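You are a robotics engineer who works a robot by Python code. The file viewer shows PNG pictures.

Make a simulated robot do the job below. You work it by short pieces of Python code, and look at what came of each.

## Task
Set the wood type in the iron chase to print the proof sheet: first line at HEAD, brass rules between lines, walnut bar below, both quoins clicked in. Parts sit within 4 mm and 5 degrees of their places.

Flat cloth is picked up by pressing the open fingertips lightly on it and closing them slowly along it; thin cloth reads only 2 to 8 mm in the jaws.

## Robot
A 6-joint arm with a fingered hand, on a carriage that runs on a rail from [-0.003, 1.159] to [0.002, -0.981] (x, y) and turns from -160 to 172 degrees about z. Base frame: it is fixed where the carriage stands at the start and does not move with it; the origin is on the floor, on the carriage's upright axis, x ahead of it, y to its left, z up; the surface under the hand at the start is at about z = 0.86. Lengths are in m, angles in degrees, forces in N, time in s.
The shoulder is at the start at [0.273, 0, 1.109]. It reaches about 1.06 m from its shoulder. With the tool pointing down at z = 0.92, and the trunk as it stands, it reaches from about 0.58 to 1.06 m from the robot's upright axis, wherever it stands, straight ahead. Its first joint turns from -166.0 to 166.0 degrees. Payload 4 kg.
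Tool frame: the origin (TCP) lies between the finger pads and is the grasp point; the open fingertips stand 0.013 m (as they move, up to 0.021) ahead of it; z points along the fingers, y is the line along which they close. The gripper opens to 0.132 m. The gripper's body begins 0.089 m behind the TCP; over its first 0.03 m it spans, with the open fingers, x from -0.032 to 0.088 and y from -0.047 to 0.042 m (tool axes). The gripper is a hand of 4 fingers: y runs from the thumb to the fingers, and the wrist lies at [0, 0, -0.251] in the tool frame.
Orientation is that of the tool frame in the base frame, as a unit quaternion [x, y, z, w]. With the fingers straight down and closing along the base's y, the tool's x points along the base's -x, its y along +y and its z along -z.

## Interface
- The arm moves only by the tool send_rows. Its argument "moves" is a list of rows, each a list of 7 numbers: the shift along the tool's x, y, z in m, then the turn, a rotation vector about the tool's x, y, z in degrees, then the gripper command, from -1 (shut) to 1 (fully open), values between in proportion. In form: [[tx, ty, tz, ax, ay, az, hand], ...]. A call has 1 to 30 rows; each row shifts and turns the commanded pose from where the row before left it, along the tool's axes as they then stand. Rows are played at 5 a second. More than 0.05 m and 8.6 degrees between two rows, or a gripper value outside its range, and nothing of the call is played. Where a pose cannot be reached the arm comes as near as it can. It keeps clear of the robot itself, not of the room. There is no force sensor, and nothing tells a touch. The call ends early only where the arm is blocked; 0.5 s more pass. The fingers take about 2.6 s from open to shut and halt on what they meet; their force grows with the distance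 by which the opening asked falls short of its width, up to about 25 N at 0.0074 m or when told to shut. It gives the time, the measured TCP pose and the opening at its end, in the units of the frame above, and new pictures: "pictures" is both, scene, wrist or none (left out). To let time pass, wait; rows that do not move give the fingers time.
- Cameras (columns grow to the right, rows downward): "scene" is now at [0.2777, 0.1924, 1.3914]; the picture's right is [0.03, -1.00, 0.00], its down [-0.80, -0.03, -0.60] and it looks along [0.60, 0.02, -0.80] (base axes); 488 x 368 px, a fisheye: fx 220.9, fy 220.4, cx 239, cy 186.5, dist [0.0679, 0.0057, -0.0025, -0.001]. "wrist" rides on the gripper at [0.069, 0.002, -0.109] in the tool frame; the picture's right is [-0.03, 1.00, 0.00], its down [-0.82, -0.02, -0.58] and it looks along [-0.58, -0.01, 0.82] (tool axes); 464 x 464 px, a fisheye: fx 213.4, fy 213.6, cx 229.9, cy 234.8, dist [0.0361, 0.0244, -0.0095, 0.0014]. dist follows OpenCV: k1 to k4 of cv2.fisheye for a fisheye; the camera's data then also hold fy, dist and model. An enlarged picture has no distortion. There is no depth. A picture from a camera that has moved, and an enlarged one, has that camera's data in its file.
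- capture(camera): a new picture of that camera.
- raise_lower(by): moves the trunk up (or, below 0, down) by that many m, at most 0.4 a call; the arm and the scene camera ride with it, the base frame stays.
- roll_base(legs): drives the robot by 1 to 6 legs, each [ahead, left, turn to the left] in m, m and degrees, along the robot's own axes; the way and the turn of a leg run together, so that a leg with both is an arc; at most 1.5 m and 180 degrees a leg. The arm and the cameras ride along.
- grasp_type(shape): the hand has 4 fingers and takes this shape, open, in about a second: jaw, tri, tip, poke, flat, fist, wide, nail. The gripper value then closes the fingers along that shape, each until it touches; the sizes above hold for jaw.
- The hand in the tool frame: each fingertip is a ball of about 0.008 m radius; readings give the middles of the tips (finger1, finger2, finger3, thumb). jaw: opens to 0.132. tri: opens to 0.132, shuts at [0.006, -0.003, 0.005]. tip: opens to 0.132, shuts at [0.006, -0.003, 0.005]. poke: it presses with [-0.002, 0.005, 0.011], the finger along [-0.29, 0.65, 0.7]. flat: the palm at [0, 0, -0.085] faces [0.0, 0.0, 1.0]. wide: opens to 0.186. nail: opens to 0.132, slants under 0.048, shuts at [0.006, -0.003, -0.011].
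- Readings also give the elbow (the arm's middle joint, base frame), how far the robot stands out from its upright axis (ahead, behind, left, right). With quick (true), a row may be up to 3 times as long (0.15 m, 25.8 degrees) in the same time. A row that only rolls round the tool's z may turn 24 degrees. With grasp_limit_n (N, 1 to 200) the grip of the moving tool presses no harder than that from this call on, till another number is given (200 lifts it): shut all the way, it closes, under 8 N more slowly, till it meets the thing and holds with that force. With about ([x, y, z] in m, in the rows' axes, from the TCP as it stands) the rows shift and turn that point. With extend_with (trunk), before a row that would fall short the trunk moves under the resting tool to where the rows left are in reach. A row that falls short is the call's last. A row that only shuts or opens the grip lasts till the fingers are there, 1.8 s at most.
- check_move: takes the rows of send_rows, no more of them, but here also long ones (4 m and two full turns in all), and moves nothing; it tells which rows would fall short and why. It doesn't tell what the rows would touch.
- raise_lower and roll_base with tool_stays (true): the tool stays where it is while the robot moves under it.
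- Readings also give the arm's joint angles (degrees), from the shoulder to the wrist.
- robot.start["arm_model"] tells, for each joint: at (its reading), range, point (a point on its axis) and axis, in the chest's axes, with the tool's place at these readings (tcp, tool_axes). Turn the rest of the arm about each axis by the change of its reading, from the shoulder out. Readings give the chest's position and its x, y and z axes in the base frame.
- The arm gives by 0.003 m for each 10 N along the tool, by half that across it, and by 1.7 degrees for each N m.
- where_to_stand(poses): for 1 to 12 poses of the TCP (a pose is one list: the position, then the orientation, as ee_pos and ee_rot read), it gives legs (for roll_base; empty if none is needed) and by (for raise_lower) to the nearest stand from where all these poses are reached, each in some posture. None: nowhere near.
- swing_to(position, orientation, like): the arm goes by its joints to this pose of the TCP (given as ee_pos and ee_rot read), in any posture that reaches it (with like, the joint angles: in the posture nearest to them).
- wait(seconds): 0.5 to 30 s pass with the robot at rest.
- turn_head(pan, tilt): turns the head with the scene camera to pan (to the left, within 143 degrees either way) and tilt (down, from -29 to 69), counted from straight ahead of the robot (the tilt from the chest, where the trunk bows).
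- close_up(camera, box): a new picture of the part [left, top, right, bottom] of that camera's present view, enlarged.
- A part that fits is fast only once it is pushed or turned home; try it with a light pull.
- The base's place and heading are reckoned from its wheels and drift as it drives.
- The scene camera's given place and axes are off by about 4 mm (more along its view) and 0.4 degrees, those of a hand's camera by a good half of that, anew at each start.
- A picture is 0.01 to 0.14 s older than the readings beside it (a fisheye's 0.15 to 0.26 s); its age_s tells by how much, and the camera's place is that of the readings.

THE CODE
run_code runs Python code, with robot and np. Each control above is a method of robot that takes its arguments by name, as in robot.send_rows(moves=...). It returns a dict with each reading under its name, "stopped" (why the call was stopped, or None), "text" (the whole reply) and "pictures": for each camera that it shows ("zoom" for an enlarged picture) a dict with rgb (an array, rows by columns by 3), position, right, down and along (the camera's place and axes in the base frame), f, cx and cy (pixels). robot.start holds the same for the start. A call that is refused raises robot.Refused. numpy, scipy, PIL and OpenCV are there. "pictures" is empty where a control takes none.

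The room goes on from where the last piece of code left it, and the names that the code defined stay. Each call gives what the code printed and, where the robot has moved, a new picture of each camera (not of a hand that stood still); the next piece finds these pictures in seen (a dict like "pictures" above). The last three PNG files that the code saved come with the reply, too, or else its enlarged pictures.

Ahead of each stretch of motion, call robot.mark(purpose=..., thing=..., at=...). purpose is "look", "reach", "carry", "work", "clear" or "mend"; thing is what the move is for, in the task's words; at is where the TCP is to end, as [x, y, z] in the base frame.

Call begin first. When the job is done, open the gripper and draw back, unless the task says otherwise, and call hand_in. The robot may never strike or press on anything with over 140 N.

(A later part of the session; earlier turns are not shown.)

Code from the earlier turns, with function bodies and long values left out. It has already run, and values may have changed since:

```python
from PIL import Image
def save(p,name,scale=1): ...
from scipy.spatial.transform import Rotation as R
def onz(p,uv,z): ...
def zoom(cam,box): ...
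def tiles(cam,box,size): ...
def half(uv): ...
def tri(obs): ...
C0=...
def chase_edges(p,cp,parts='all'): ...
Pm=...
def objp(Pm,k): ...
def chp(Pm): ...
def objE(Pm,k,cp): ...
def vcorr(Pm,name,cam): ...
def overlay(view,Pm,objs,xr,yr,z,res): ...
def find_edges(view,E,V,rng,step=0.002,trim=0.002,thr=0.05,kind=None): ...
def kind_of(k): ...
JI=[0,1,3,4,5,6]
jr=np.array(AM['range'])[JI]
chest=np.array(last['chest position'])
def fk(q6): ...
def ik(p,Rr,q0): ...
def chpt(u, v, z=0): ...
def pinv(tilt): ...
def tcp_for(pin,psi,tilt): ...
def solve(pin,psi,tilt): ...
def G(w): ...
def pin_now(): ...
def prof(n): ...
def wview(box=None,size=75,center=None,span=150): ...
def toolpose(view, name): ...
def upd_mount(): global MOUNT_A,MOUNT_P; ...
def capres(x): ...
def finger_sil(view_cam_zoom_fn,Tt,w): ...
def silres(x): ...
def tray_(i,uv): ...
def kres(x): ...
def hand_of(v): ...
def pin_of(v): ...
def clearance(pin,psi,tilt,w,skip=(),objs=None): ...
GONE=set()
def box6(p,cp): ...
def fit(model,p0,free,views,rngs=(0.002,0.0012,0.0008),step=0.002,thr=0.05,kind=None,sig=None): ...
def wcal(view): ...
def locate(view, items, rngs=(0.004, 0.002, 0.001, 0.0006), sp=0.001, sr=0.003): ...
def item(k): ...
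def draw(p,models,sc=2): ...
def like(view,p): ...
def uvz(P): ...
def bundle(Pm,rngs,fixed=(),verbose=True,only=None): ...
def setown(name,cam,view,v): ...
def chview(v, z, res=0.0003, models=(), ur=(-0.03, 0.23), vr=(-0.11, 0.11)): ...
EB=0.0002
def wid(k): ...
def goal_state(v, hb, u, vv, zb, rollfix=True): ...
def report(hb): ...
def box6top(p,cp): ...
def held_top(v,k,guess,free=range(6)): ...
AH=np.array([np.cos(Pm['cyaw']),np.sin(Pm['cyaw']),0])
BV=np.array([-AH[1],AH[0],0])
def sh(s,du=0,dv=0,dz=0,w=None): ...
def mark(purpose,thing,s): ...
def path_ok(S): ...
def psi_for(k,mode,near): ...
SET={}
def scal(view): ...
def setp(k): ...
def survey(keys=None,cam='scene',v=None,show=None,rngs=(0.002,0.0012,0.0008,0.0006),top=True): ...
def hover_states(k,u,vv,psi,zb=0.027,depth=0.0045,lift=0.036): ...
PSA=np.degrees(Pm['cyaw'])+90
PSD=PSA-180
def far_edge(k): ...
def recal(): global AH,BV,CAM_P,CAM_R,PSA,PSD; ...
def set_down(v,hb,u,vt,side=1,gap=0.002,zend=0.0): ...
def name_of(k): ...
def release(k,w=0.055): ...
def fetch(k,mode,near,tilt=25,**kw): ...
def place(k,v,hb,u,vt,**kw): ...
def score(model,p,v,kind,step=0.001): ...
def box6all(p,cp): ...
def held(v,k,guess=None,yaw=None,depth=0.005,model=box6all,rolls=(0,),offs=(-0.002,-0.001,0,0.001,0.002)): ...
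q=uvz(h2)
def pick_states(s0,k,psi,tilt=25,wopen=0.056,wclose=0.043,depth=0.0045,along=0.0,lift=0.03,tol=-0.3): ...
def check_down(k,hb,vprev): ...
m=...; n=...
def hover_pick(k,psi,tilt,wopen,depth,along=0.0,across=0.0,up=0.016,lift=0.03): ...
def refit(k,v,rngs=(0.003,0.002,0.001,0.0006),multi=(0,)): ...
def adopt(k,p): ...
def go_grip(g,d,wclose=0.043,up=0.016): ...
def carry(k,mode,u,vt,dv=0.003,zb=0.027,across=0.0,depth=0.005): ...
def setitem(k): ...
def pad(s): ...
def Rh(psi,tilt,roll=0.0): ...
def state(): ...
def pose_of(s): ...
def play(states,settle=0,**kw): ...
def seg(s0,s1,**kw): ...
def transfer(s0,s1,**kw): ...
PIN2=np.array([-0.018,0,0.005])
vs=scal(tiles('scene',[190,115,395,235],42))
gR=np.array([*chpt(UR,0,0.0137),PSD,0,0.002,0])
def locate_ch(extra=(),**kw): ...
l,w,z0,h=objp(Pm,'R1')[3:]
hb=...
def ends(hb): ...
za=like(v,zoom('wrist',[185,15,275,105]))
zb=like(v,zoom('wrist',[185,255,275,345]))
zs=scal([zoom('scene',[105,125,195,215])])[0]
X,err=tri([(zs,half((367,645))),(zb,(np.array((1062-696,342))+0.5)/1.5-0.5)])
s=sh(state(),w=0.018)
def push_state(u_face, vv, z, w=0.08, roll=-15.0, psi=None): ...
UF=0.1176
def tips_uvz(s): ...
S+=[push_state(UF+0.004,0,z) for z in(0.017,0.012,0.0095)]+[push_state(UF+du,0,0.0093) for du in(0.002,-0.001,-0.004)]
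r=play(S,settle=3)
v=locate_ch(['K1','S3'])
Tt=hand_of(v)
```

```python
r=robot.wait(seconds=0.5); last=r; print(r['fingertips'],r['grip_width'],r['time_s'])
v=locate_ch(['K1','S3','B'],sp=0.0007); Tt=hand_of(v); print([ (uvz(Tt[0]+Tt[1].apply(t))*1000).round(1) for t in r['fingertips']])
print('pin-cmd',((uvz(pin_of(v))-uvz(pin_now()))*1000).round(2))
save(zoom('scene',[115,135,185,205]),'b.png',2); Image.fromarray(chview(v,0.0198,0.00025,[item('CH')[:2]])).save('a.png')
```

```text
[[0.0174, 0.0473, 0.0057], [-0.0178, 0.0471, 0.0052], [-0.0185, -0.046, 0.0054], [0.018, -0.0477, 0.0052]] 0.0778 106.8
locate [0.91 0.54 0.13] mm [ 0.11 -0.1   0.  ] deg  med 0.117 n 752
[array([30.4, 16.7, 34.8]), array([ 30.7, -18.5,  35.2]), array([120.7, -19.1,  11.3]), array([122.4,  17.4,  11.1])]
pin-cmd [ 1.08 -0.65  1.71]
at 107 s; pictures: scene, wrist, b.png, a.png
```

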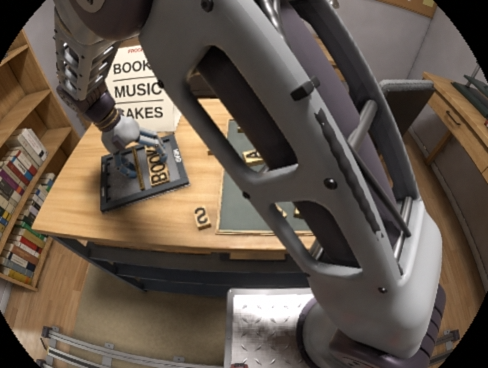

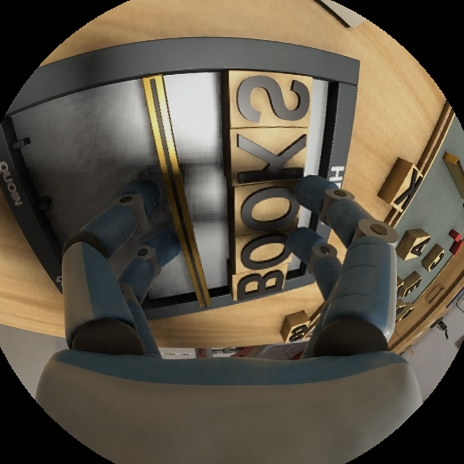

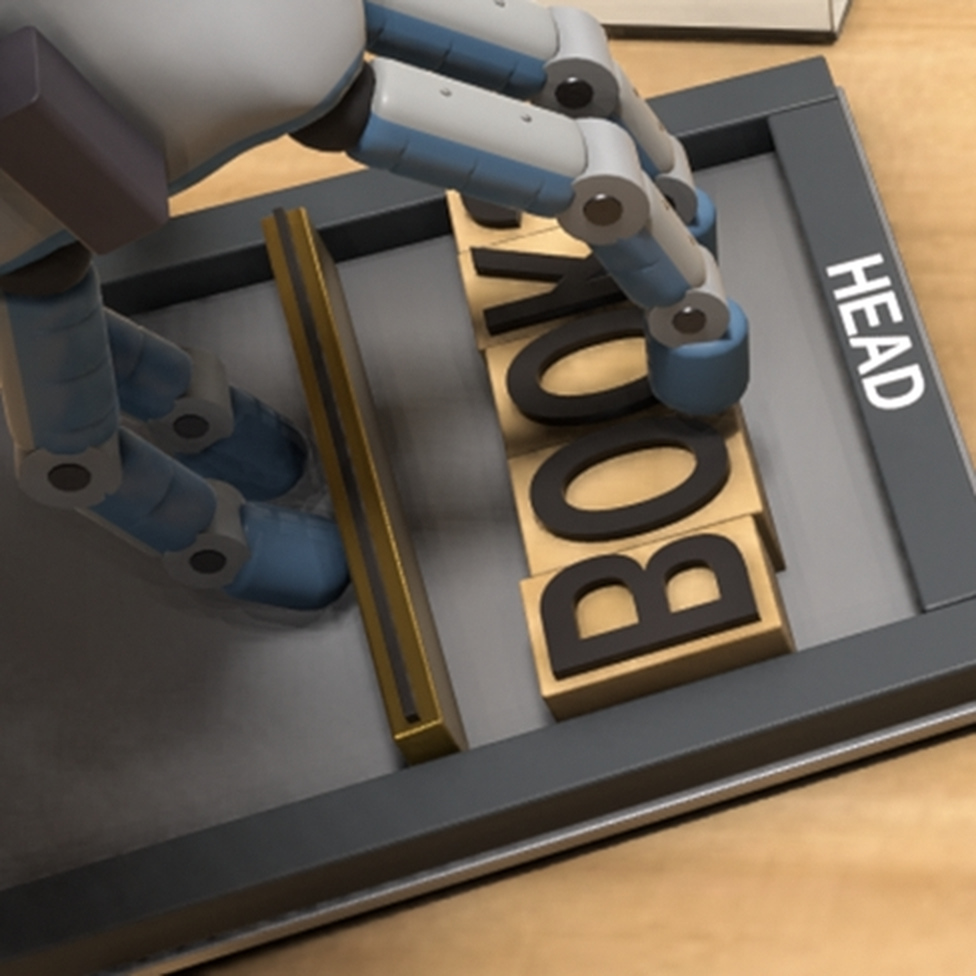

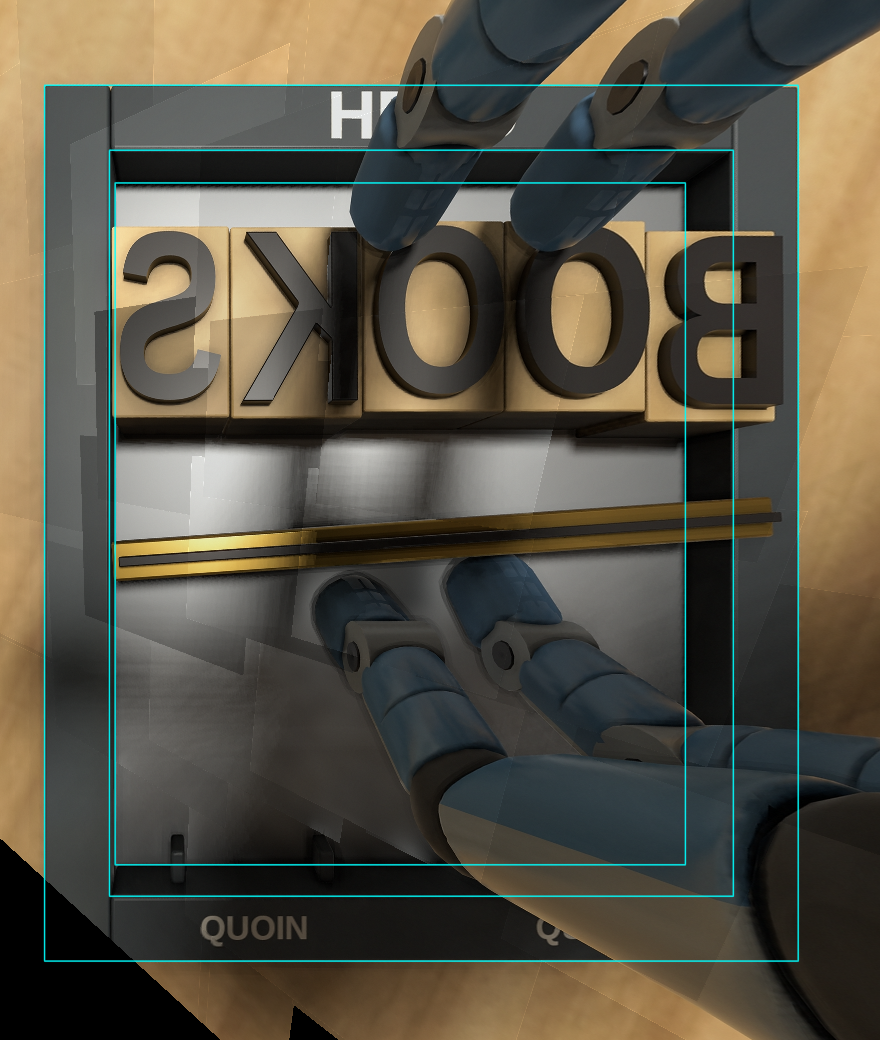

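```python
ZP=0.0115
r=play([push_state(UF-0.004,0,ZP)]+[push_state(UF-du,0,ZP) for du in(0.007,0.012,0.018,0.024,0.028)],settle=3); print(r['fingertips'])
v=locate_ch(['K1','S3','B'],sp=0.0007); Tt=hand_of(v); print([ (uvz(Tt[0]+Tt[1].apply(t))*1000).round(1) for t in r['fingertips']])
save(zoom('scene',[115,135,185,205]),'b.png',2); Image.fromarray(chview(v,0.0198,0.00025,[item('CH')[:2]])).save('a.png')
```

```text
t 108.7 rows 9 pos [0.7027, 0.4313, 0.8949] err mm [-2.7 -0.6  0.7] rot [ 0.08  0.02 -0.03] w 0.0804 stopped None
[[0.0186, 0.0482, 0.0049], [-0.0183, 0.0483, 0.0051], [-0.0176, -0.0483, 0.0063], [0.018, -0.0477, 0.0052]]
locate [ 1.25 -0.01  0.09] mm [-0.03  0.04 -0.04] deg  med 0.115 n 752
[array([ 5.2, 17.5, 37.8]), array([  5.1, -19.4,  37.6]), array([ 98.1, -18.7,  11.6]), array([97.8, 16.9, 12.8])]
at 109 s; pictures: scene, wrist, b.png, a.png
```

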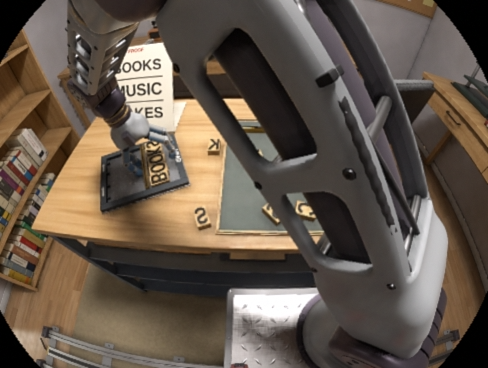

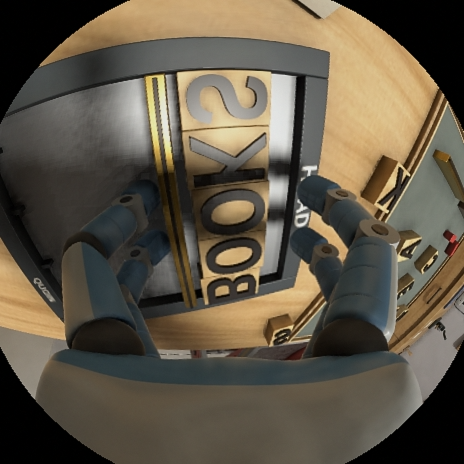

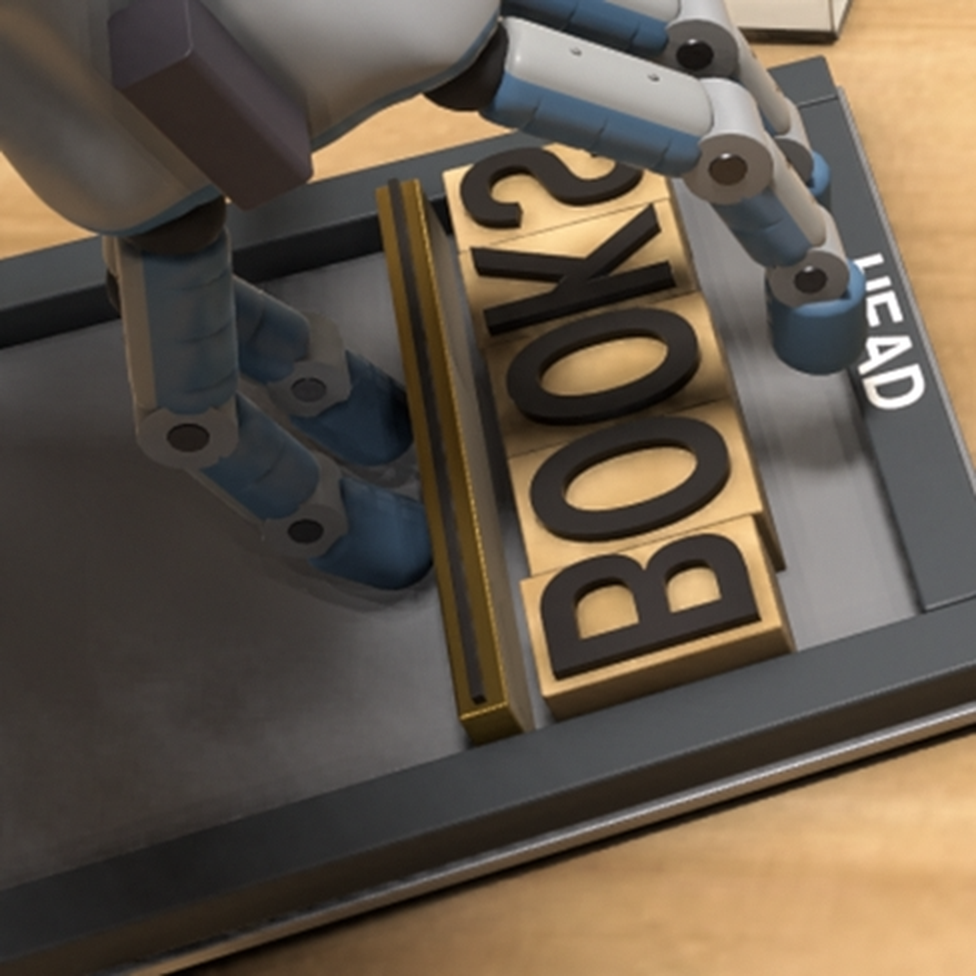

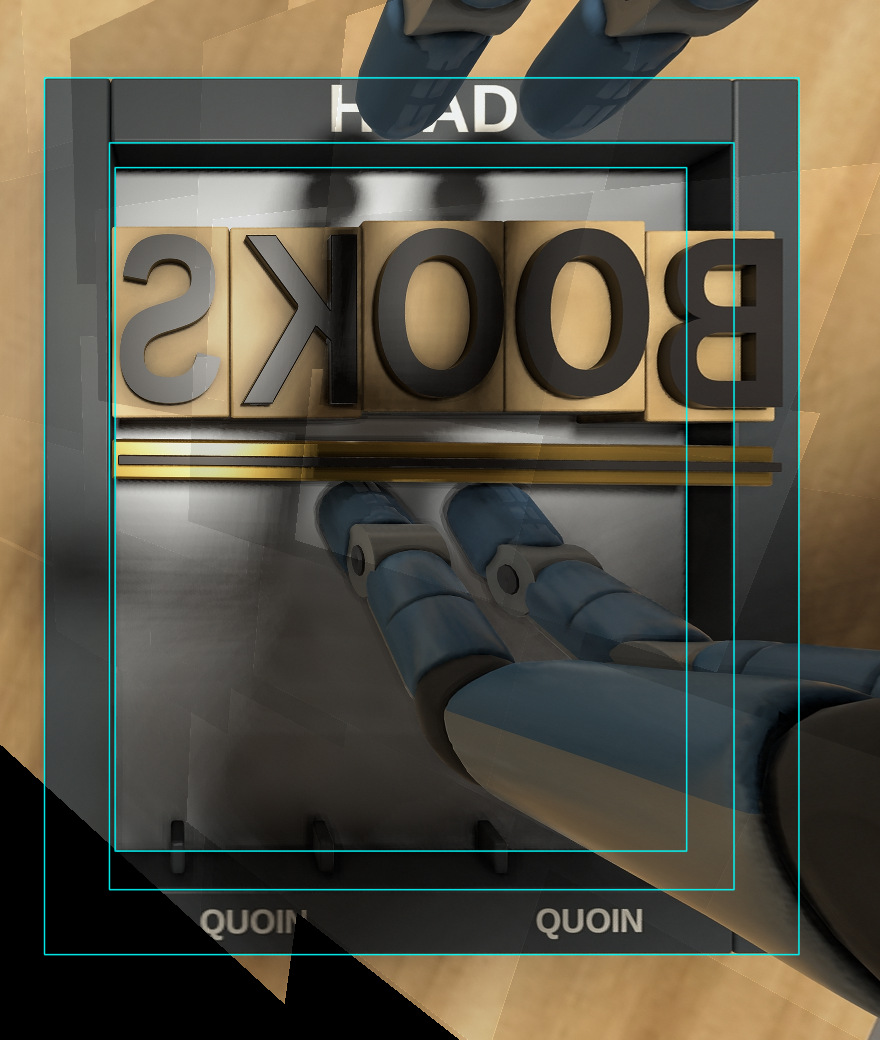

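```python
r=play([push_state(u,0,ZP) for u in(0.086,0.081,0.075,0.069,0.063,0.0595,0.0575,0.0565)],settle=3); print(r['fingertips'])
V=wview([0,10,464,360],size=80); v=locate(V,[item('CH'),item('K2'),item('S2')],rngs=(0.003,0.002,0.001,0.0006),sp=0.0007)
for k in SET: SET[k]=(0.024,SET[k][1],0)
survey(v=v)
save(zoom('scene',[125,130,195,200]),'b.png',2); Image.fromarray(chview(v,0.0198,0.00025,[item('CH')[:2]])).save('a.png')
```

```text
t 111.4 rows 11 pos [0.7173, 0.4012, 0.8949] err mm [-1.5 -0.5  0.7] rot [ 0.08  0.02 -0.03] w 0.0797 stopped None
[[0.0186, 0.0482, 0.0049], [-0.0183, 0.0483, 0.0051], [-0.0184, -0.0481, 0.0052], [0.018, -0.0477, 0.0052]]
locate [1.08 0.3  0.43] mm [ 0.11 -0.04 -0.03] deg  med 0.097 n 582
B   u 24.4 (0.5..48.3) v -67.35 (-83.56..-51.14) yaw 0.13 med 0.09 [29 18  3 18]
O1  u 24.3 (0.4..48.3) v -33.58 (-51.30..-15.85) yaw 0.10 med 0.04 [29 20 19 20]
O2  u 24.4 (0.5..48.3) v 1.79 (-15.93..19.52) yaw 0.04 med 0.07 [29 20 29 20]
K1  u 24.4 (0.4..48.3) v 36.28 (19.86..52.70) yaw 0.06 med 0.04 [29 19 29 19]
S3  u 24.2 (0.3..48.1) v 67.58 (52.92..82.24) yaw -0.06 med 0.05 [29 16 29 16]
at 111 s; pictures: scene, wrist, b.png, a.png
```

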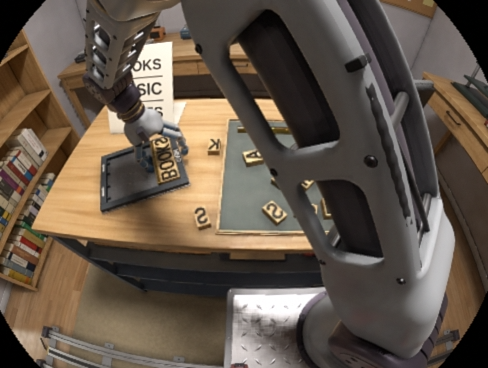

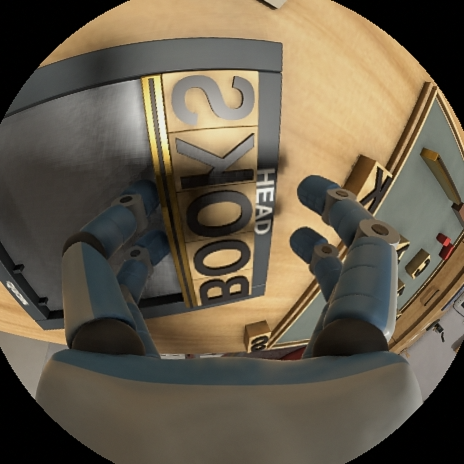

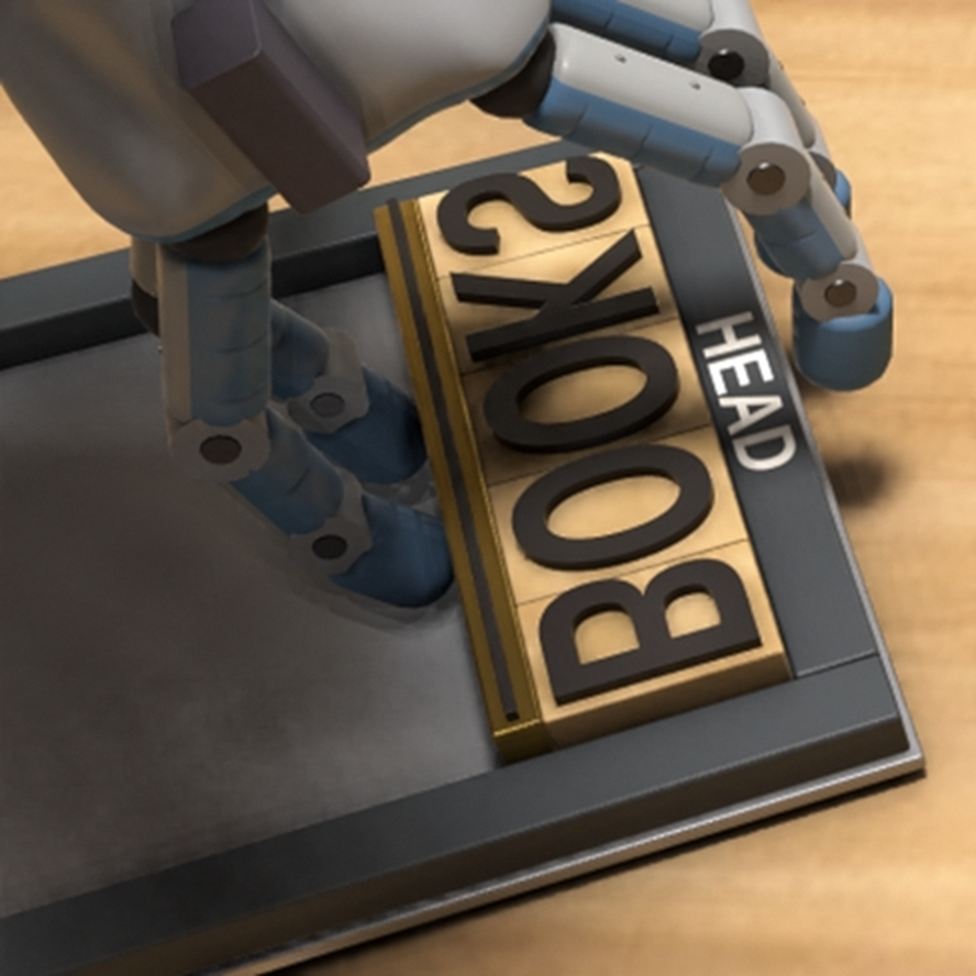

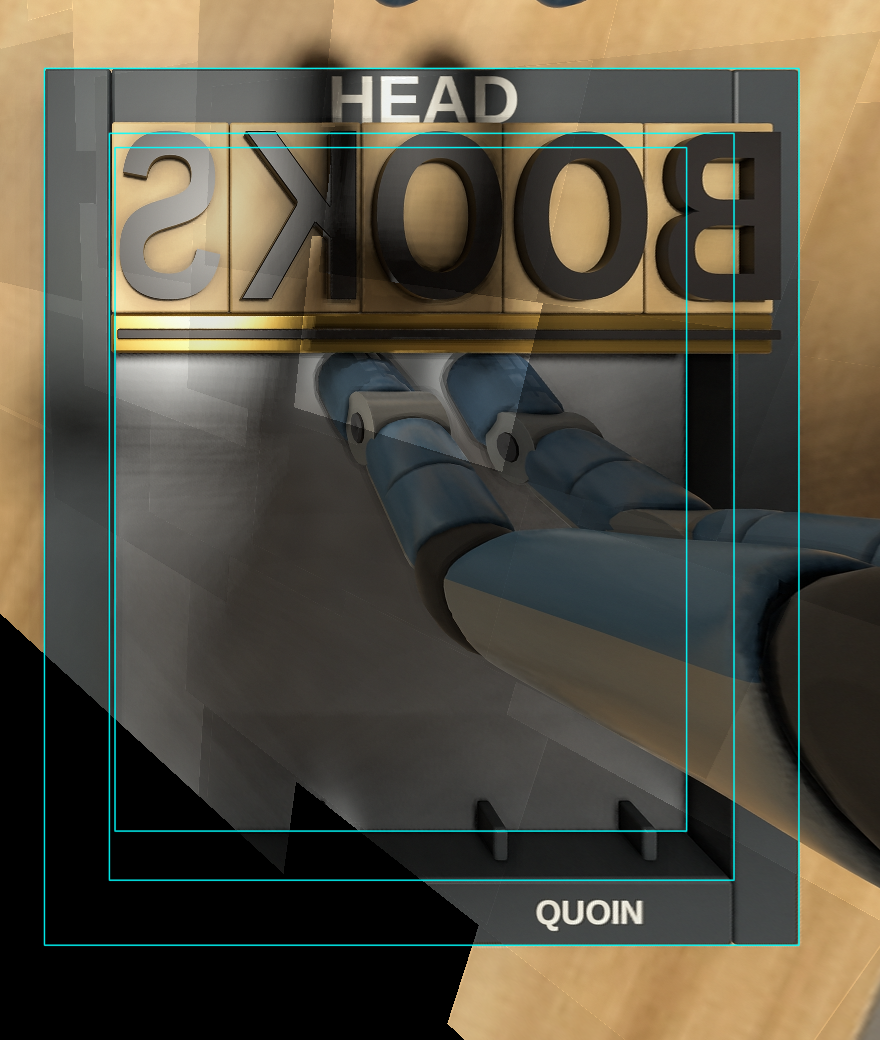

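```python
SET['R1']=(0.0533,0.0,0)
def lowest(S):
    return min((pose_of(s)[0]+pose_of(s)[1].apply([sx*0.018,sy*(s[5]/2+0.008),0.005]))[2] for s in S for sx in(1,-1) for sy in(1,-1))
def sweep_clear(k,pin,psi,tilt,wopen):
    out={}
    Rr=Rh(psi,tilt)
    for kk,c in clearance(pin,psi,tilt,wopen,skip=[k]).items(): out[kk]=float(c)
    for w in(0.043,0.032,0.022):
        for q_ in [o for o in C0 if o not in GONE and o!=k]:
            x,y,a,l,wd,z0,h=objp(Pm,q_)
            for sy in(1,-1):
                P=R.from_euler('z',-a).apply(np.array(pin)+Rr.apply([0.036,sy*(w/2+0.0095),0.001])-[x,y,z0]); best=1
                for ins,hh in((0,h),(0.003,h+0.003)):
                    dd=np.maximum(np.abs(P[:2])-[l/2-ins,wd/2-ins],0); best=min(best,np.hypot(np.hypot(*dd),max(P[2]-hh,0))-0.0105)
                if best<0.003: out['idle:'+q_]=min(out.get('idle:'+q_,9),round(float(best)*1000,1))
    return out
def pick_states(s0,k,psi,tilt=25,wopen=0.056,wclose=0.043,depth=0.0043,along=0.0,across=0.0,lift=0.032,tol=1.0):
    x,y,a,l,wd,z0,h=objp(Pm,k); g=np.array([x+along*np.cos(a)-across*np.sin(a),y+along*np.sin(a)+across*np.cos(a),z0+h-depth,psi,tilt,wopen,0])
    cl=sweep_clear(k,g[:3],psi,tilt,wopen); print(k,'clearance',cl); assert min([9]+list(cl.values()))>tol
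    S=transfer(s0,g,lift=lift,drop=0.032); c=g.copy(); c[5]=wclose; m=g.copy(); m[5]=0.049
    return S+[g,m,c,c],g
for k,mode,near,tl in(('M','a',-90,34),('U','d',-86,25),('S1','d',-49,25),('I','d',-41,25),('C1','d',-101,25),('C2','d',-15,25)):
    p=objp(Pm,k); print(k,sweep_clear(k,[p[0],p[1],p[5]+p[6]-0.0043],psi_for(k,mode,near),tl,0.056))
s=state(); back=[sh(s,du=0.003),sh(s,du=0.005,dz=0.008)]; mark('clear','brass rule',back[-1]); play(back)
PIN=PIN2.copy()
fetch('M','a',-90,tilt=34,lift=0.034)
vs=scal(tiles('scene',[95,130,195,215],42))
p,m,n,_=fit(chase_edges,chp(Pm),[0,1,2],[vs],rngs=(0.0015,0.001,0.0006),step=0.003); print('chase moved',((p[:2]-chp(Pm)[:2])*1000).round(2),np.degrees(p[2]-Pm['cyaw']).round(2),m,n)
survey(v=vs,show='c.png')
save(zoom('wrist',[150,150,310,310]),'b.png',1.5)
```

```text
M {}
U {}
S1 {}
I {}
C1 {'E': -5.5}
C2 {'S1': 2.2, 'M': -6.9}
t 112.3 rows 2 pos [0.7137, 0.4066, 0.9033] err mm [-3.1  0.4  1.1] rot [ 0.08  0.02 -0.03] w 0.0788 stopped None
M clearance {}
joint margins [114.  78.  -1. 119.  51.  47.] max step 35.0 min |j6| None end [ 28.  10. 146.  40.  50. -62.]
Traceback (most recent call last):
  File "code56", line 27, in <module>
    fetch('M','a',-90,tilt=34,lift=0.034)
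    ~~~~~^^^^^^^^^^^^^^^^^^^^^^^^^^^^^^^^
  File "code34", line 6, in fetch
    S,g=pick_states(state(),k,psi_for(k,mode,near),tilt=tilt,**kw); assert path_ok(S)
                                                                           ~~~~~~~^^^
AssertionError
at 112 s; pictures: scene, wrist
```

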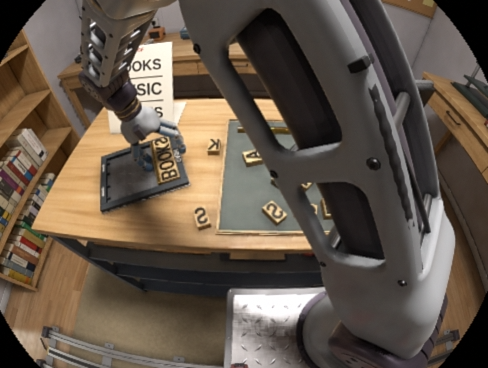

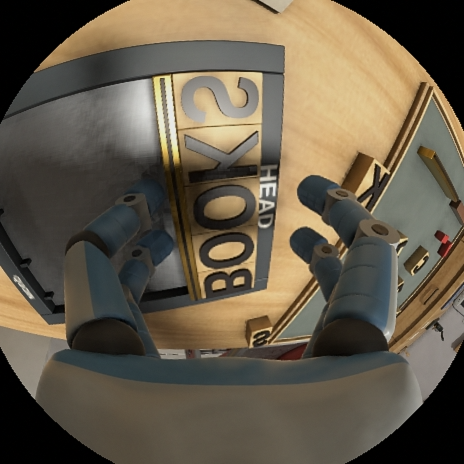

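```python
def seg(s0,s1,vmax=0.046,arc=0.0,nmin=1,bulge=0.0,late=1.0,dip=0.0):
    s0=pad(s0); s1=pad(s1)
    for n in range(nmin,200):
        f=prof(n); S=[s0+(s1-s0)*x for x in f]
        for s,x in zip(S,f):
            hump=np.sin(np.pi*min(x,1))
            s[2]+=arc*np.sqrt(max(0,hump))*(x<1-1e-9)
            out=s[:2]-chest[:2]; s[:2]+=bulge*hump*out/np.linalg.norm(out)
            s[4]=s0[4]+(s1[4]-s0[4])*x**late-dip*hump
        P=[pose_of(s) for s in [s0]+S]
        if all(np.linalg.norm(a[0]-b[0])<=vmax and np.degrees((a[1].inv()*b[1]).magnitude())<=8.45 for a,b in zip(P,P[1:])): return S
def path_eval(S):
    q=np.array(last['joint angles'])[JI]; worst=0; ext=[]; tot=0
    for s in S:
        p,Rr,g=pose_of(s); q2,e=ik(p,Rr,q); worst=max(worst,np.abs(q2-q).max()); tot+=np.abs(q2-q).sum(); q=q2; ext.append(np.r_[np.minimum(q-jr[:,0],jr[:,1]-q),-e])
    m=np.min(ext,0); return m[:6].min() if m[6]>-0.2 else -99,worst,tot
def transfer(s0,s1,lift=0.03,drop=0.0,arc=0.02,empty=False):
    s0=pad(s0); s1=pad(s1); a=s0.copy(); a[2]+=lift; b=s1.copy(); b[2]+=drop; pre=[]; post=[]
    if lift>0:
        for f in((0.25,0.75) if lift<0.04 else (0.15,0.45,0.8)): q=s0.copy(); q[2]+=lift*f; pre.append(q)
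    if drop>0:
        for f in(0.65,0.25,0.0): q=s1.copy(); q[2]+=drop*f; post.append(q)
    best=None
    for bulge,late,dip in [(0,1,0),(0.04,1,0),(0.08,1,0)]+([(0,2,0),(0.04,2,0),(0,1,12),(0.04,1,12)] if empty else []):
        S=pre+seg(a,b,arc=arc,bulge=bulge,late=late,dip=dip)+post; m,w,tot=path_eval(S)
        cost=(1000 if m<0.4 else 0)+len(S)+max(0,w-12)*0.5+bulge*25
        if best is None or cost<best[0]: best=(cost,S,(bulge,late,dip))
        if m>3 and w<13 and bulge==0: break
    print('path',best[2]); return best[1]
def pick_states(s0,k,psi,tilt=25,wopen=0.056,wclose=0.043,depth=0.0043,along=0.0,across=0.0,lift=0.032,tol=1.0):
    x,y,a,l,wd,z0,h=objp(Pm,k); g=np.array([x+along*np.cos(a)-across*np.sin(a),y+along*np.sin(a)+across*np.cos(a),z0+h-depth,psi,tilt,wopen,0])
    cl=sweep_clear(k,g[:3],psi,tilt,wopen); print(k,'clearance',cl); assert min([9]+list(cl.values()))>tol
    S=transfer(s0,g,lift=lift,drop=0.032,empty=True); c=g.copy(); c[5]=wclose; m=g.copy(); m[5]=0.049
    assert lowest(S[2:-3])>Pm['ztray']+0.023+0.018
    return S+[g,m,c,c],g
fetch('M','a',-90,tilt=34,lift=0.036)
vs=scal(tiles('scene',[95,130,195,215],42))
p,m,n,_=fit(chase_edges,chp(Pm),[0,1,2],[vs],rngs=(0.0015,0.001,0.0006),step=0.003); print('chase moved',((p[:2]-chp(Pm)[:2])*1000).round(2),np.degrees(p[2]-Pm['cyaw']).round(2),m,n)
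survey(v=vs,show='c.png')
save(zoom('wrist',[150,150,310,310]),'b.png',1.5)
```

```text
M clearance {}
path (0.04, 2, 0)
joint margins [114.  81.   1. 124.  51.  47.] max step 26.4 min |j6| None end [ 28.  10. 146.  40.  50. -62.]
t 118.4 rows 23 pos [0.5699, -0.003, 0.8977] err mm [-1.  -0.4  0.9] rot [ 0.31 -0.18  0.13] w 0.0425 stopped None
active pair 46.4 idle 41.5
chase moved [-0.   -0.09] -0.01 0.052465584292385396 605
B   u 24.2 (0.3..48.1) v -67.63 (-83.84..-51.41) yaw 0.11 med 0.04 [19 18 29 18]
O1  u 24.2 (0.3..48.1) v -33.98 (-51.70..-16.26) yaw -0.01 med 0.06 [14 20 25 20]
O2  u 24.2 (0.3..48.1) v 2.69 (-15.03..20.42) yaw 0.05 med 0.06 [15 20 28 20]
K1  u 24.2 (0.3..48.1) v 35.73 (19.31..52.15) yaw 0.14 med 0.08 [27 19 19 19]
S3  u 24.2 (0.3..48.1) v 68.02 (53.36..82.68) yaw 0.19 med 0.06 [16 16 28 16]
R1  u 52.8 (47.9..57.7) v -0.43 (-83.35..82.48) yaw 0.03 med 0.04 [ 54   3 107   3]
at 118 s; pictures: scene, wrist, c.png, b.png
```

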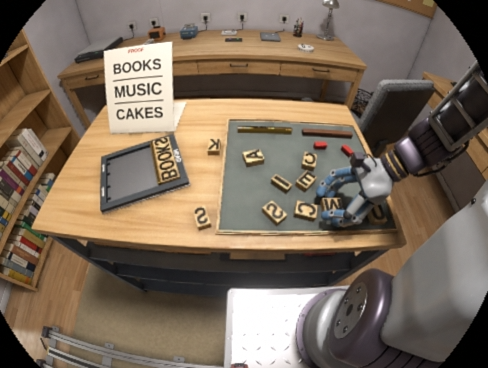

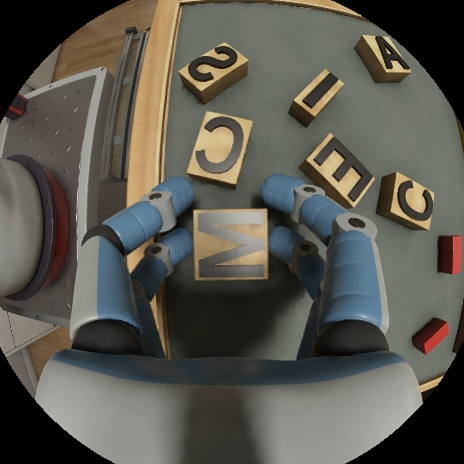

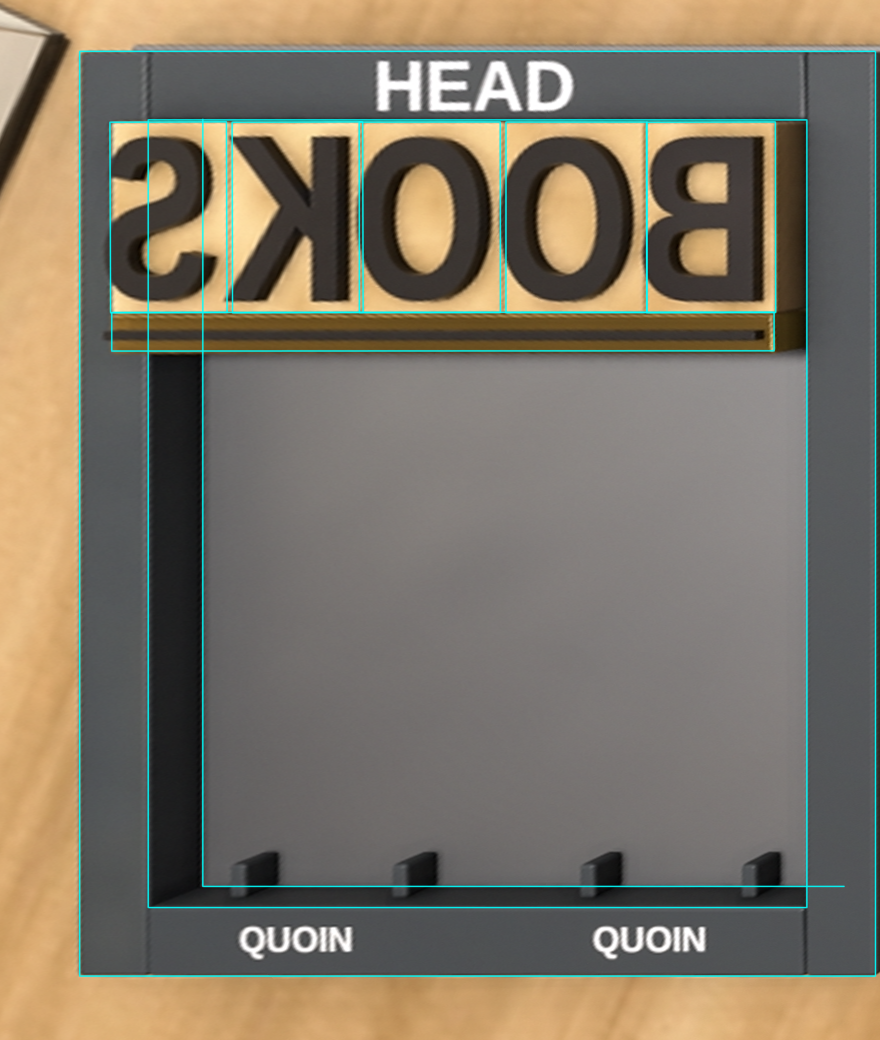

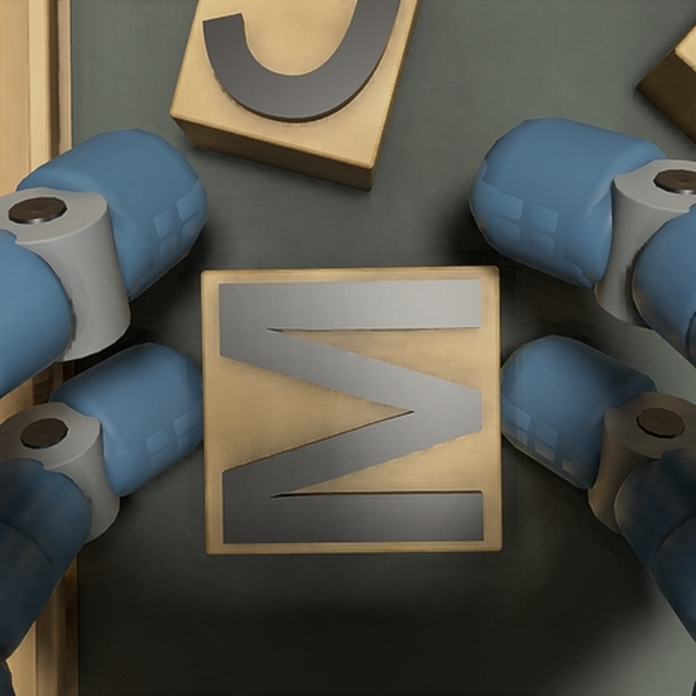

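```python
SET['O2']=(0.0242,0.0017,0)
U1=0.110
def landmarks(): return [item('CH')]+[setitem(k) for k in SET if k in LM]+[item(q) for q in('S2','K2') if q not in GONE]
LM=['B','O1','K1','S3','R1']
def carry(k,mode,u,vt,dv=0.003,zb=0.027,across=0.0,depth=0.0045):
    S,g=hover_states(k,u,vt+dv+across,PSA if mode=='a' else PSD,zb=zb,depth=depth); assert path_ok(S)
    mark('carry',name_of(k),sh(g,dz=-zb)); r=play(S,settle=4); GONE.add(k)
    V=wview([10,20,464,360],size=80); v=locate(V,landmarks(),rngs=(0.003,0.002,0.001,0.0006),sp=0.001)
    l,w,z0,h=objp(Pm,k)[3:]
    hb=held(v,k,guess=[*(pin_of(v)+[0,0,depth]-BV*across),Pm['cyaw'],0,0,l,w,h]); report(hb); print('pin-cmd',((uvz(pin_of(v))-uvz(pin_now()))*1000).round(2))
    z=like(v,zoom('wrist',[140,150,320,330])); Image.fromarray(draw(z,[(box6all,hb)],1.3)).save('b.png')
    return v,hb
def hover_states(k,u,vv,psi,zb=0.027,depth=0.0045,lift=0.036):
    s0=state(); g=np.array([*chpt(u,vv,zb+objp(Pm,k)[6]-depth),psi,s0[4],s0[5],0])
    S=transfer(s0,sh(g,dz=0.010),lift=lift,arc=0.015)+[sh(g,dz=0.005),sh(g,dz=0.0015),g]
    return S,g
def check_down(k,hb,vprev):
    V=wview([10,20,464,360],size=80); v=locate(V,landmarks(),rngs=(0.003,0.002,0.001,0.0006),sp=0.001)
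    p0,R_0=hand_of(vprev); p1,R_1=hand_of(v); D=R_1*R_0.inv(); g=hb.copy(); g[:3]=p1+D.apply(hb[:3]-p0)
    g[3],g[5],g[4]=(D*R.from_euler('ZYX',[hb[3],hb[5],hb[4]])).as_euler('ZYX')
    print('carried:',end=' '); report(g)
    p=held(v,k,guess=g,offs=(-0.0005,0,0.0005),model=box6top); print('seen:   ',end=' '); report(p); print('pin-cmd',((uvz(pin_of(v))-uvz(pin_now()))*1000).round(2))
    return v,p
vt=-Pm['cW']/2+wid('M')/2+0.0001
v,hb=carry('M','a',U1,vt,zb=0.022)
if abs(hb[4])<0.04: hb[4]=0
S=[goal_state(v,hb,U1,vt+dv,z,rollfix=False) for dv,z in((0.0025,0.015),(0.0025,0.007),(0.0012,0.003),(0.0001,0.001),(0,-0.0002))]
play(S,settle=3); v2,h2=check_down('M',hb,v)
z=like(v2,zoom('wrist',[140,150,320,330])); Image.fromarray(draw(z,[(box6top,h2),item('CH')[:2]],1.6)).save('a.png')
```

```text
path (0, 1, 0)
joint margins [115.  72.   2. 125.  23. 104.] max step 8.4 min |j6| None end [-49.  46.  75.  14.  91. -68.]
t 123.3 rows 24 pos [0.6158, 0.4551, 0.918] err mm [-2.3 -1.   1. ] rot [-0.18  0.09  0.05] w 0.042 stopped None
locate [ 0.99 -1.48 -0.24] mm [ 0.08 -0.04 -0.08] deg  med 0.107 n 380
held M top-pin (along, across, up) mm [0.69 0.8  3.18] yaw-hand -0.84 roll,pitch [-1.8   0.45] med 0.028 score 137 [28 27 29 27]
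bottom u,v,z [111.01 -58.76  21.67] sides -81.77 -35.75 yaw -0.92 roll -1.8
pin-cmd [ 1.54 -0.99  0.98]
t 125.0 rows 8 pos [0.6145, 0.454, 0.8954] err mm [-1.5  0.2  0.3] rot [-0.01  0.05  0.06] w 0.0423 stopped None
locate [ 0.86 -1.44 -0.18] mm [ 0.05 -0.03 -0.03] deg  med 0.132 n 357
carried: bottom u,v,z [110.09 -60.29  -0.27] sides -83.3 -37.29 yaw 0.08 roll 0.02
held M top-pin (along, across, up) mm [0.17 0.95 3.61] yaw-hand -0.25 roll,pitch [-0.4  -0.04] med 0.038 score 142 [29 27 29 27]
seen:    bottom u,v,z [110.45 -60.29   0.15] sides -83.29 -37.28 yaw 0.67 roll -0.4
pin-cmd [ 1.64 -0.34  0.9 ]
at 125 s; pictures: scene, wrist, b.png, a.png
```

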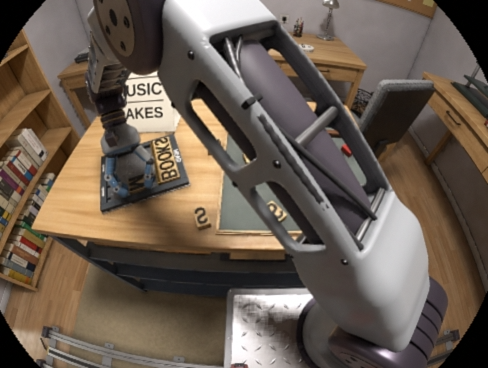

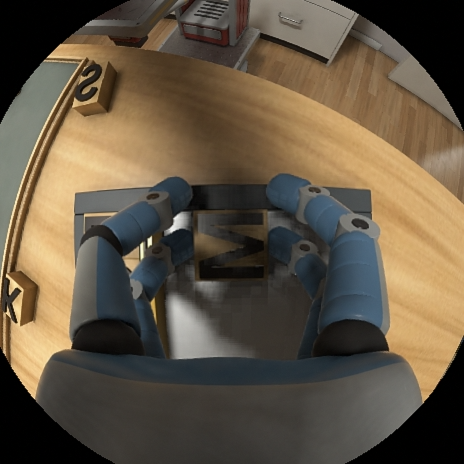

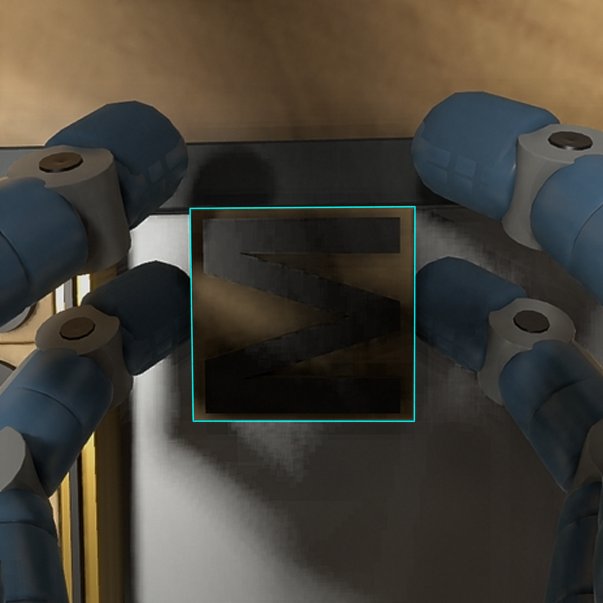

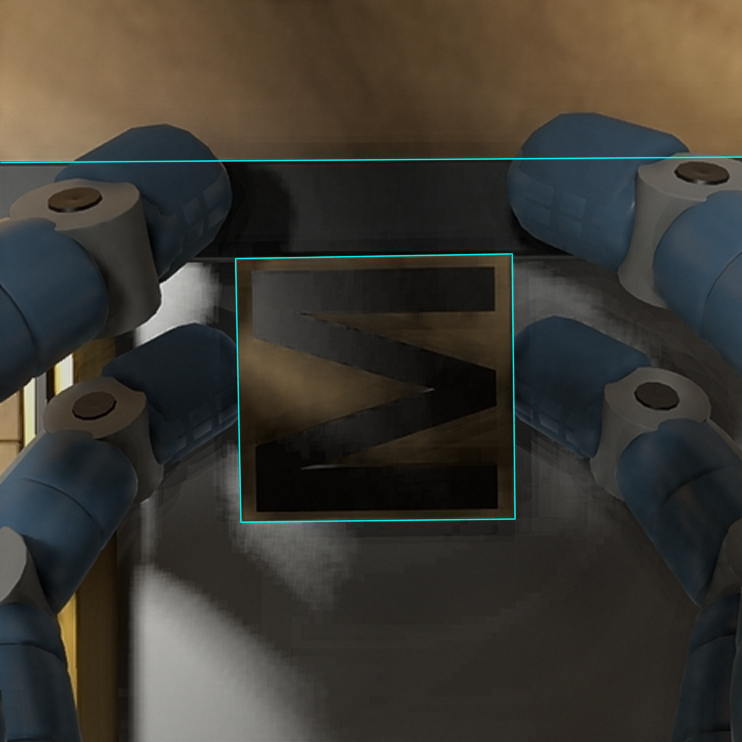

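```python
def note_set(k,h2): q_=uvz(h2); SET[k]=(q_[0],q_[1],0)
note_set('M',h2)
def place(k,v,hb,u,vt,**kw):
    d=hb[:3]-pin_of(v); assert np.linalg.norm(d[:2])<kw.pop('dmax',0.004) and 0.001<d[2]<0.009 and abs(hb[4])<0.07
    play(set_down(v,hb,u,vt,**kw),settle=3); v2,h2=check_down(k,hb,v); note_set(k,h2); print('aimed at v',round(vt*1000,2))
    z=like(v2,zoom('wrist',[140,160,320,340])); Image.fromarray(draw(z,[(box6top,h2)],1.5)).save('a.png'); return v2,h2
def tight(ks): return -Pm['cW']/2+sum(wid(k) for k in ks[:-1])+wid(ks[-1])/2
release('M',w=0.054); fetch('U','d',-86); survey(['M'])
vt=tight(['M','U'])+0.0002
v,hb=carry('U','d',U1,vt+0.0005); v2,h2=place('U',v,hb,U1,vt,gap=0.0032)
```

```text
t 126.2 rows 2 pos [0.6145, 0.454, 0.8954] err mm [-1.5  0.2  0.3] rot [-0.01  0.05  0.06] w 0.053 stopped None
U clearance {}
path (0, 1, 0)
joint margins [115.  71.   7. 140.  24. 103.] max step 9.6 min |j6| None end [ 41.  10. 140.  23.  50. -62.]
t 132.0 rows 24 pos [0.5516, -0.1131, 0.8954] err mm [-1.4  1.   0.7] rot [ 0.09 -0.18  0.03] w 0.0431 stopped None
active pair 45.2 idle 43.8
M   u 109.8 (85.9..133.8) v -59.96 (-82.97..-36.96) yaw 0.77 med 0.02 [ 3 27 29 27]
path (0.04, 1, 0)
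joint margins [106.  82.   3. 121.  59.  24.] max step 23.3 min |j6| None end [-58.  26. 108. -30.  28. 148.]
t 137.4 rows 26 pos [0.6786, 0.4832, 0.9213] err mm [-1.8 -0.5  1.4] rot [0.15 0.23 0.27] w 0.0424 stopped None
locate [ 0.94 -0.59  0.71] mm [ 0.05 -0.1   0.06] deg  med 0.079 n 761
held U top-pin (along, across, up) mm [-0.4  -1.93  4.15] yaw-hand -0.42 roll,pitch [ 1.12 -0.19] med 0.04 score 169 [29 21 29 21 29  0  0  0 10 10]
bottom u,v,z [110.47 -18.97  28.38] sides -37.23 -0.72 yaw -0.31 roll 1.12
pin-cmd [ 0.12 -1.35  1.73]
t 139.3 rows 9 pos [0.6793, 0.4839, 0.891] err mm [-1.2  0.6 -0.2] rot [ 0.15  0.31 -0.09] w 0.0424 stopped None
locate [ 0.73 -1.68  0.79] mm [ 0.04 -0.19 -0.06] deg  med 0.074 n 741
carried: bottom u,v,z [109.68 -19.62  -0.43] sides -37.88 -1.37 yaw -0.25 roll -0.07
held U top-pin (along, across, up) mm [ 0.04 -1.91  4.88] yaw-hand -0.44 roll,pitch [-0.68  0.4 ] med 0.033 score 126 [29 21 29 21]
seen:    bottom u,v,z [109.49 -19.9    0.26] sides -38.16 -1.65 yaw -0.28 roll -0.68
pin-cmd [-0.16 -1.38  1.3 ]
aimed at v -19.58
at 139 s; pictures: scene, wrist, b.png, a.png
```

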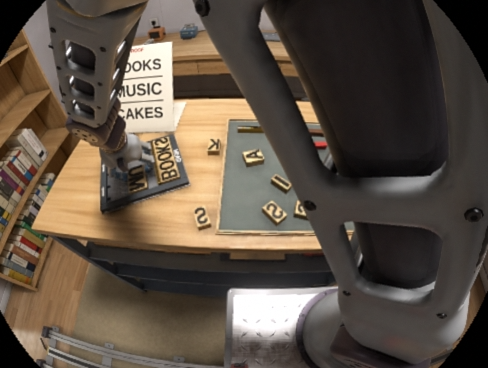

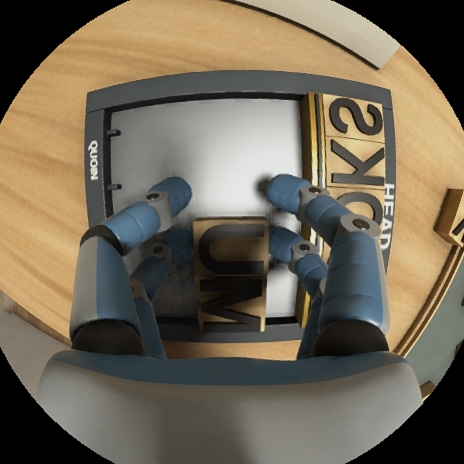

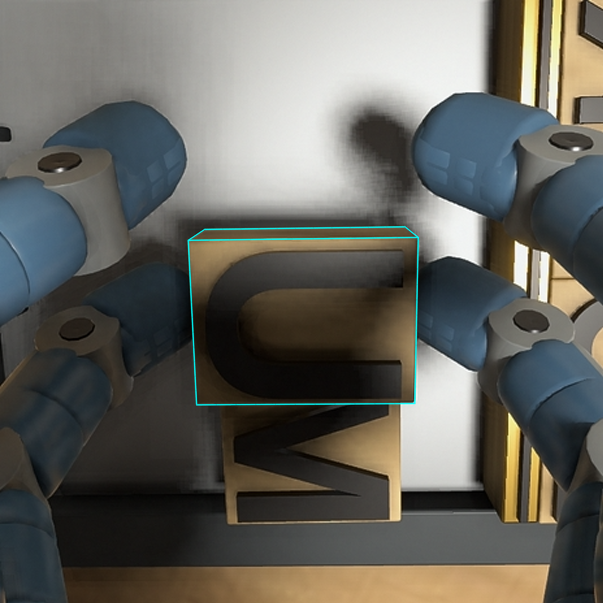

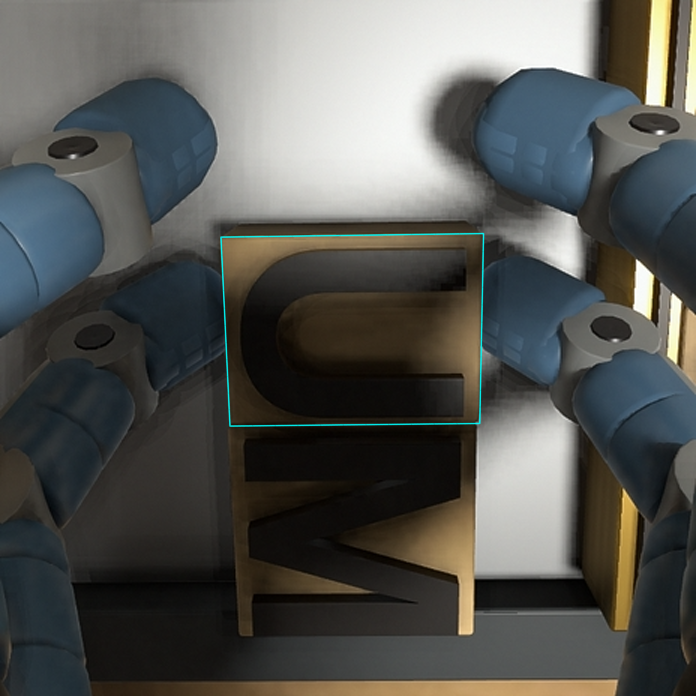

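```python
release('U',w=0.054); fetch('S1','d',-49); survey(['M','U'])
vt=tight(['M','U','S1'])+0.0003
v,hb=carry('S1','d',U1,vt+0.001); v2,h2=place('S1',v,hb,U1,vt,gap=0.003)
```

```text
t 140.4 rows 2 pos [0.6794, 0.484, 0.8906] err mm [-1.1  0.7 -0.6] rot [ 0.15  0.31 -0.09] w 0.0525 stopped None
S1 clearance {}
path (0, 1, 12)
joint margins [107.  86.   4. 134.  63.  24.] max step 17.5 min |j6| None end [-10.   8. 143.  30.  46. -55.]
t 146.5 rows 24 pos [0.5457, 0.1338, 0.8937] err mm [-1.9 -0.2 -1. ] rot [ 0.14  0.1  -0.04] w 0.0433 stopped None
active pair 47.3 idle 43.5
M   u 109.9 (86.0..133.8) v -61.10 (-84.10..-38.09) yaw 0.06 med 0.03 [ 3 27 29 27]
U   u 109.8 (85.8..133.7) v -18.99 (-37.24..-0.73) yaw 0.05 med 0.03 [ 8 21 29 21]
path (0, 1, 0)
joint margins [108.  87.   5. 122.  63.  29.] max step 24.1 min |j6| None end [-56.  29. 102. -27.  29. 143.]
t 151.4 rows 24 pos [0.7087, 0.4977, 0.9209] err mm [-2.4  0.4  1. ] rot [-0.1  -0.05  0.08] w 0.0434 stopped None
locate [ 0.75 -1.09 -0.45] mm [ 0.07 -0.23  0.03] deg  med 0.086 n 681
held S1 top-pin (along, across, up) mm [-0.25 -2.63  5.11] yaw-hand -0.25 roll,pitch [ 1.96 -0.14] med 0.034 score 172 [29 16 29 16 29  0  0  0 10 10]
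bottom u,v,z [110.62  13.68  28.23] sides -0.98 28.34 yaw -0.07 roll 1.96
pin-cmd [ 0.42 -1.8   0.61]
t 153.4 rows 9 pos [0.7103, 0.4976, 0.8915] err mm [-1.6  0.6  0.4] rot [0.12 0.19 0.09] w 0.0437 stopped None
locate [ 1.12  0.09 -0.37] mm [-0.03 -0.13 -0.  ] deg  med 0.079 n 616
carried: bottom u,v,z [110.22  13.55   0.35] sides -1.11 28.21 yaw -0.11 roll -0.18
held S1 top-pin (along, across, up) mm [-0.5  -2.56  5.54] yaw-hand -0.34 roll,pitch [-1.07  0.47] med 0.032 score 114 [28 16 29 16]
seen:    bottom u,v,z [110.62  13.12   0.69] sides -1.54 27.78 yaw -0.2 roll -1.07
pin-cmd [ 0.56 -1.64  0.95]
aimed at v 13.43
at 153 s; pictures: scene, wrist, b.png, a.png
```

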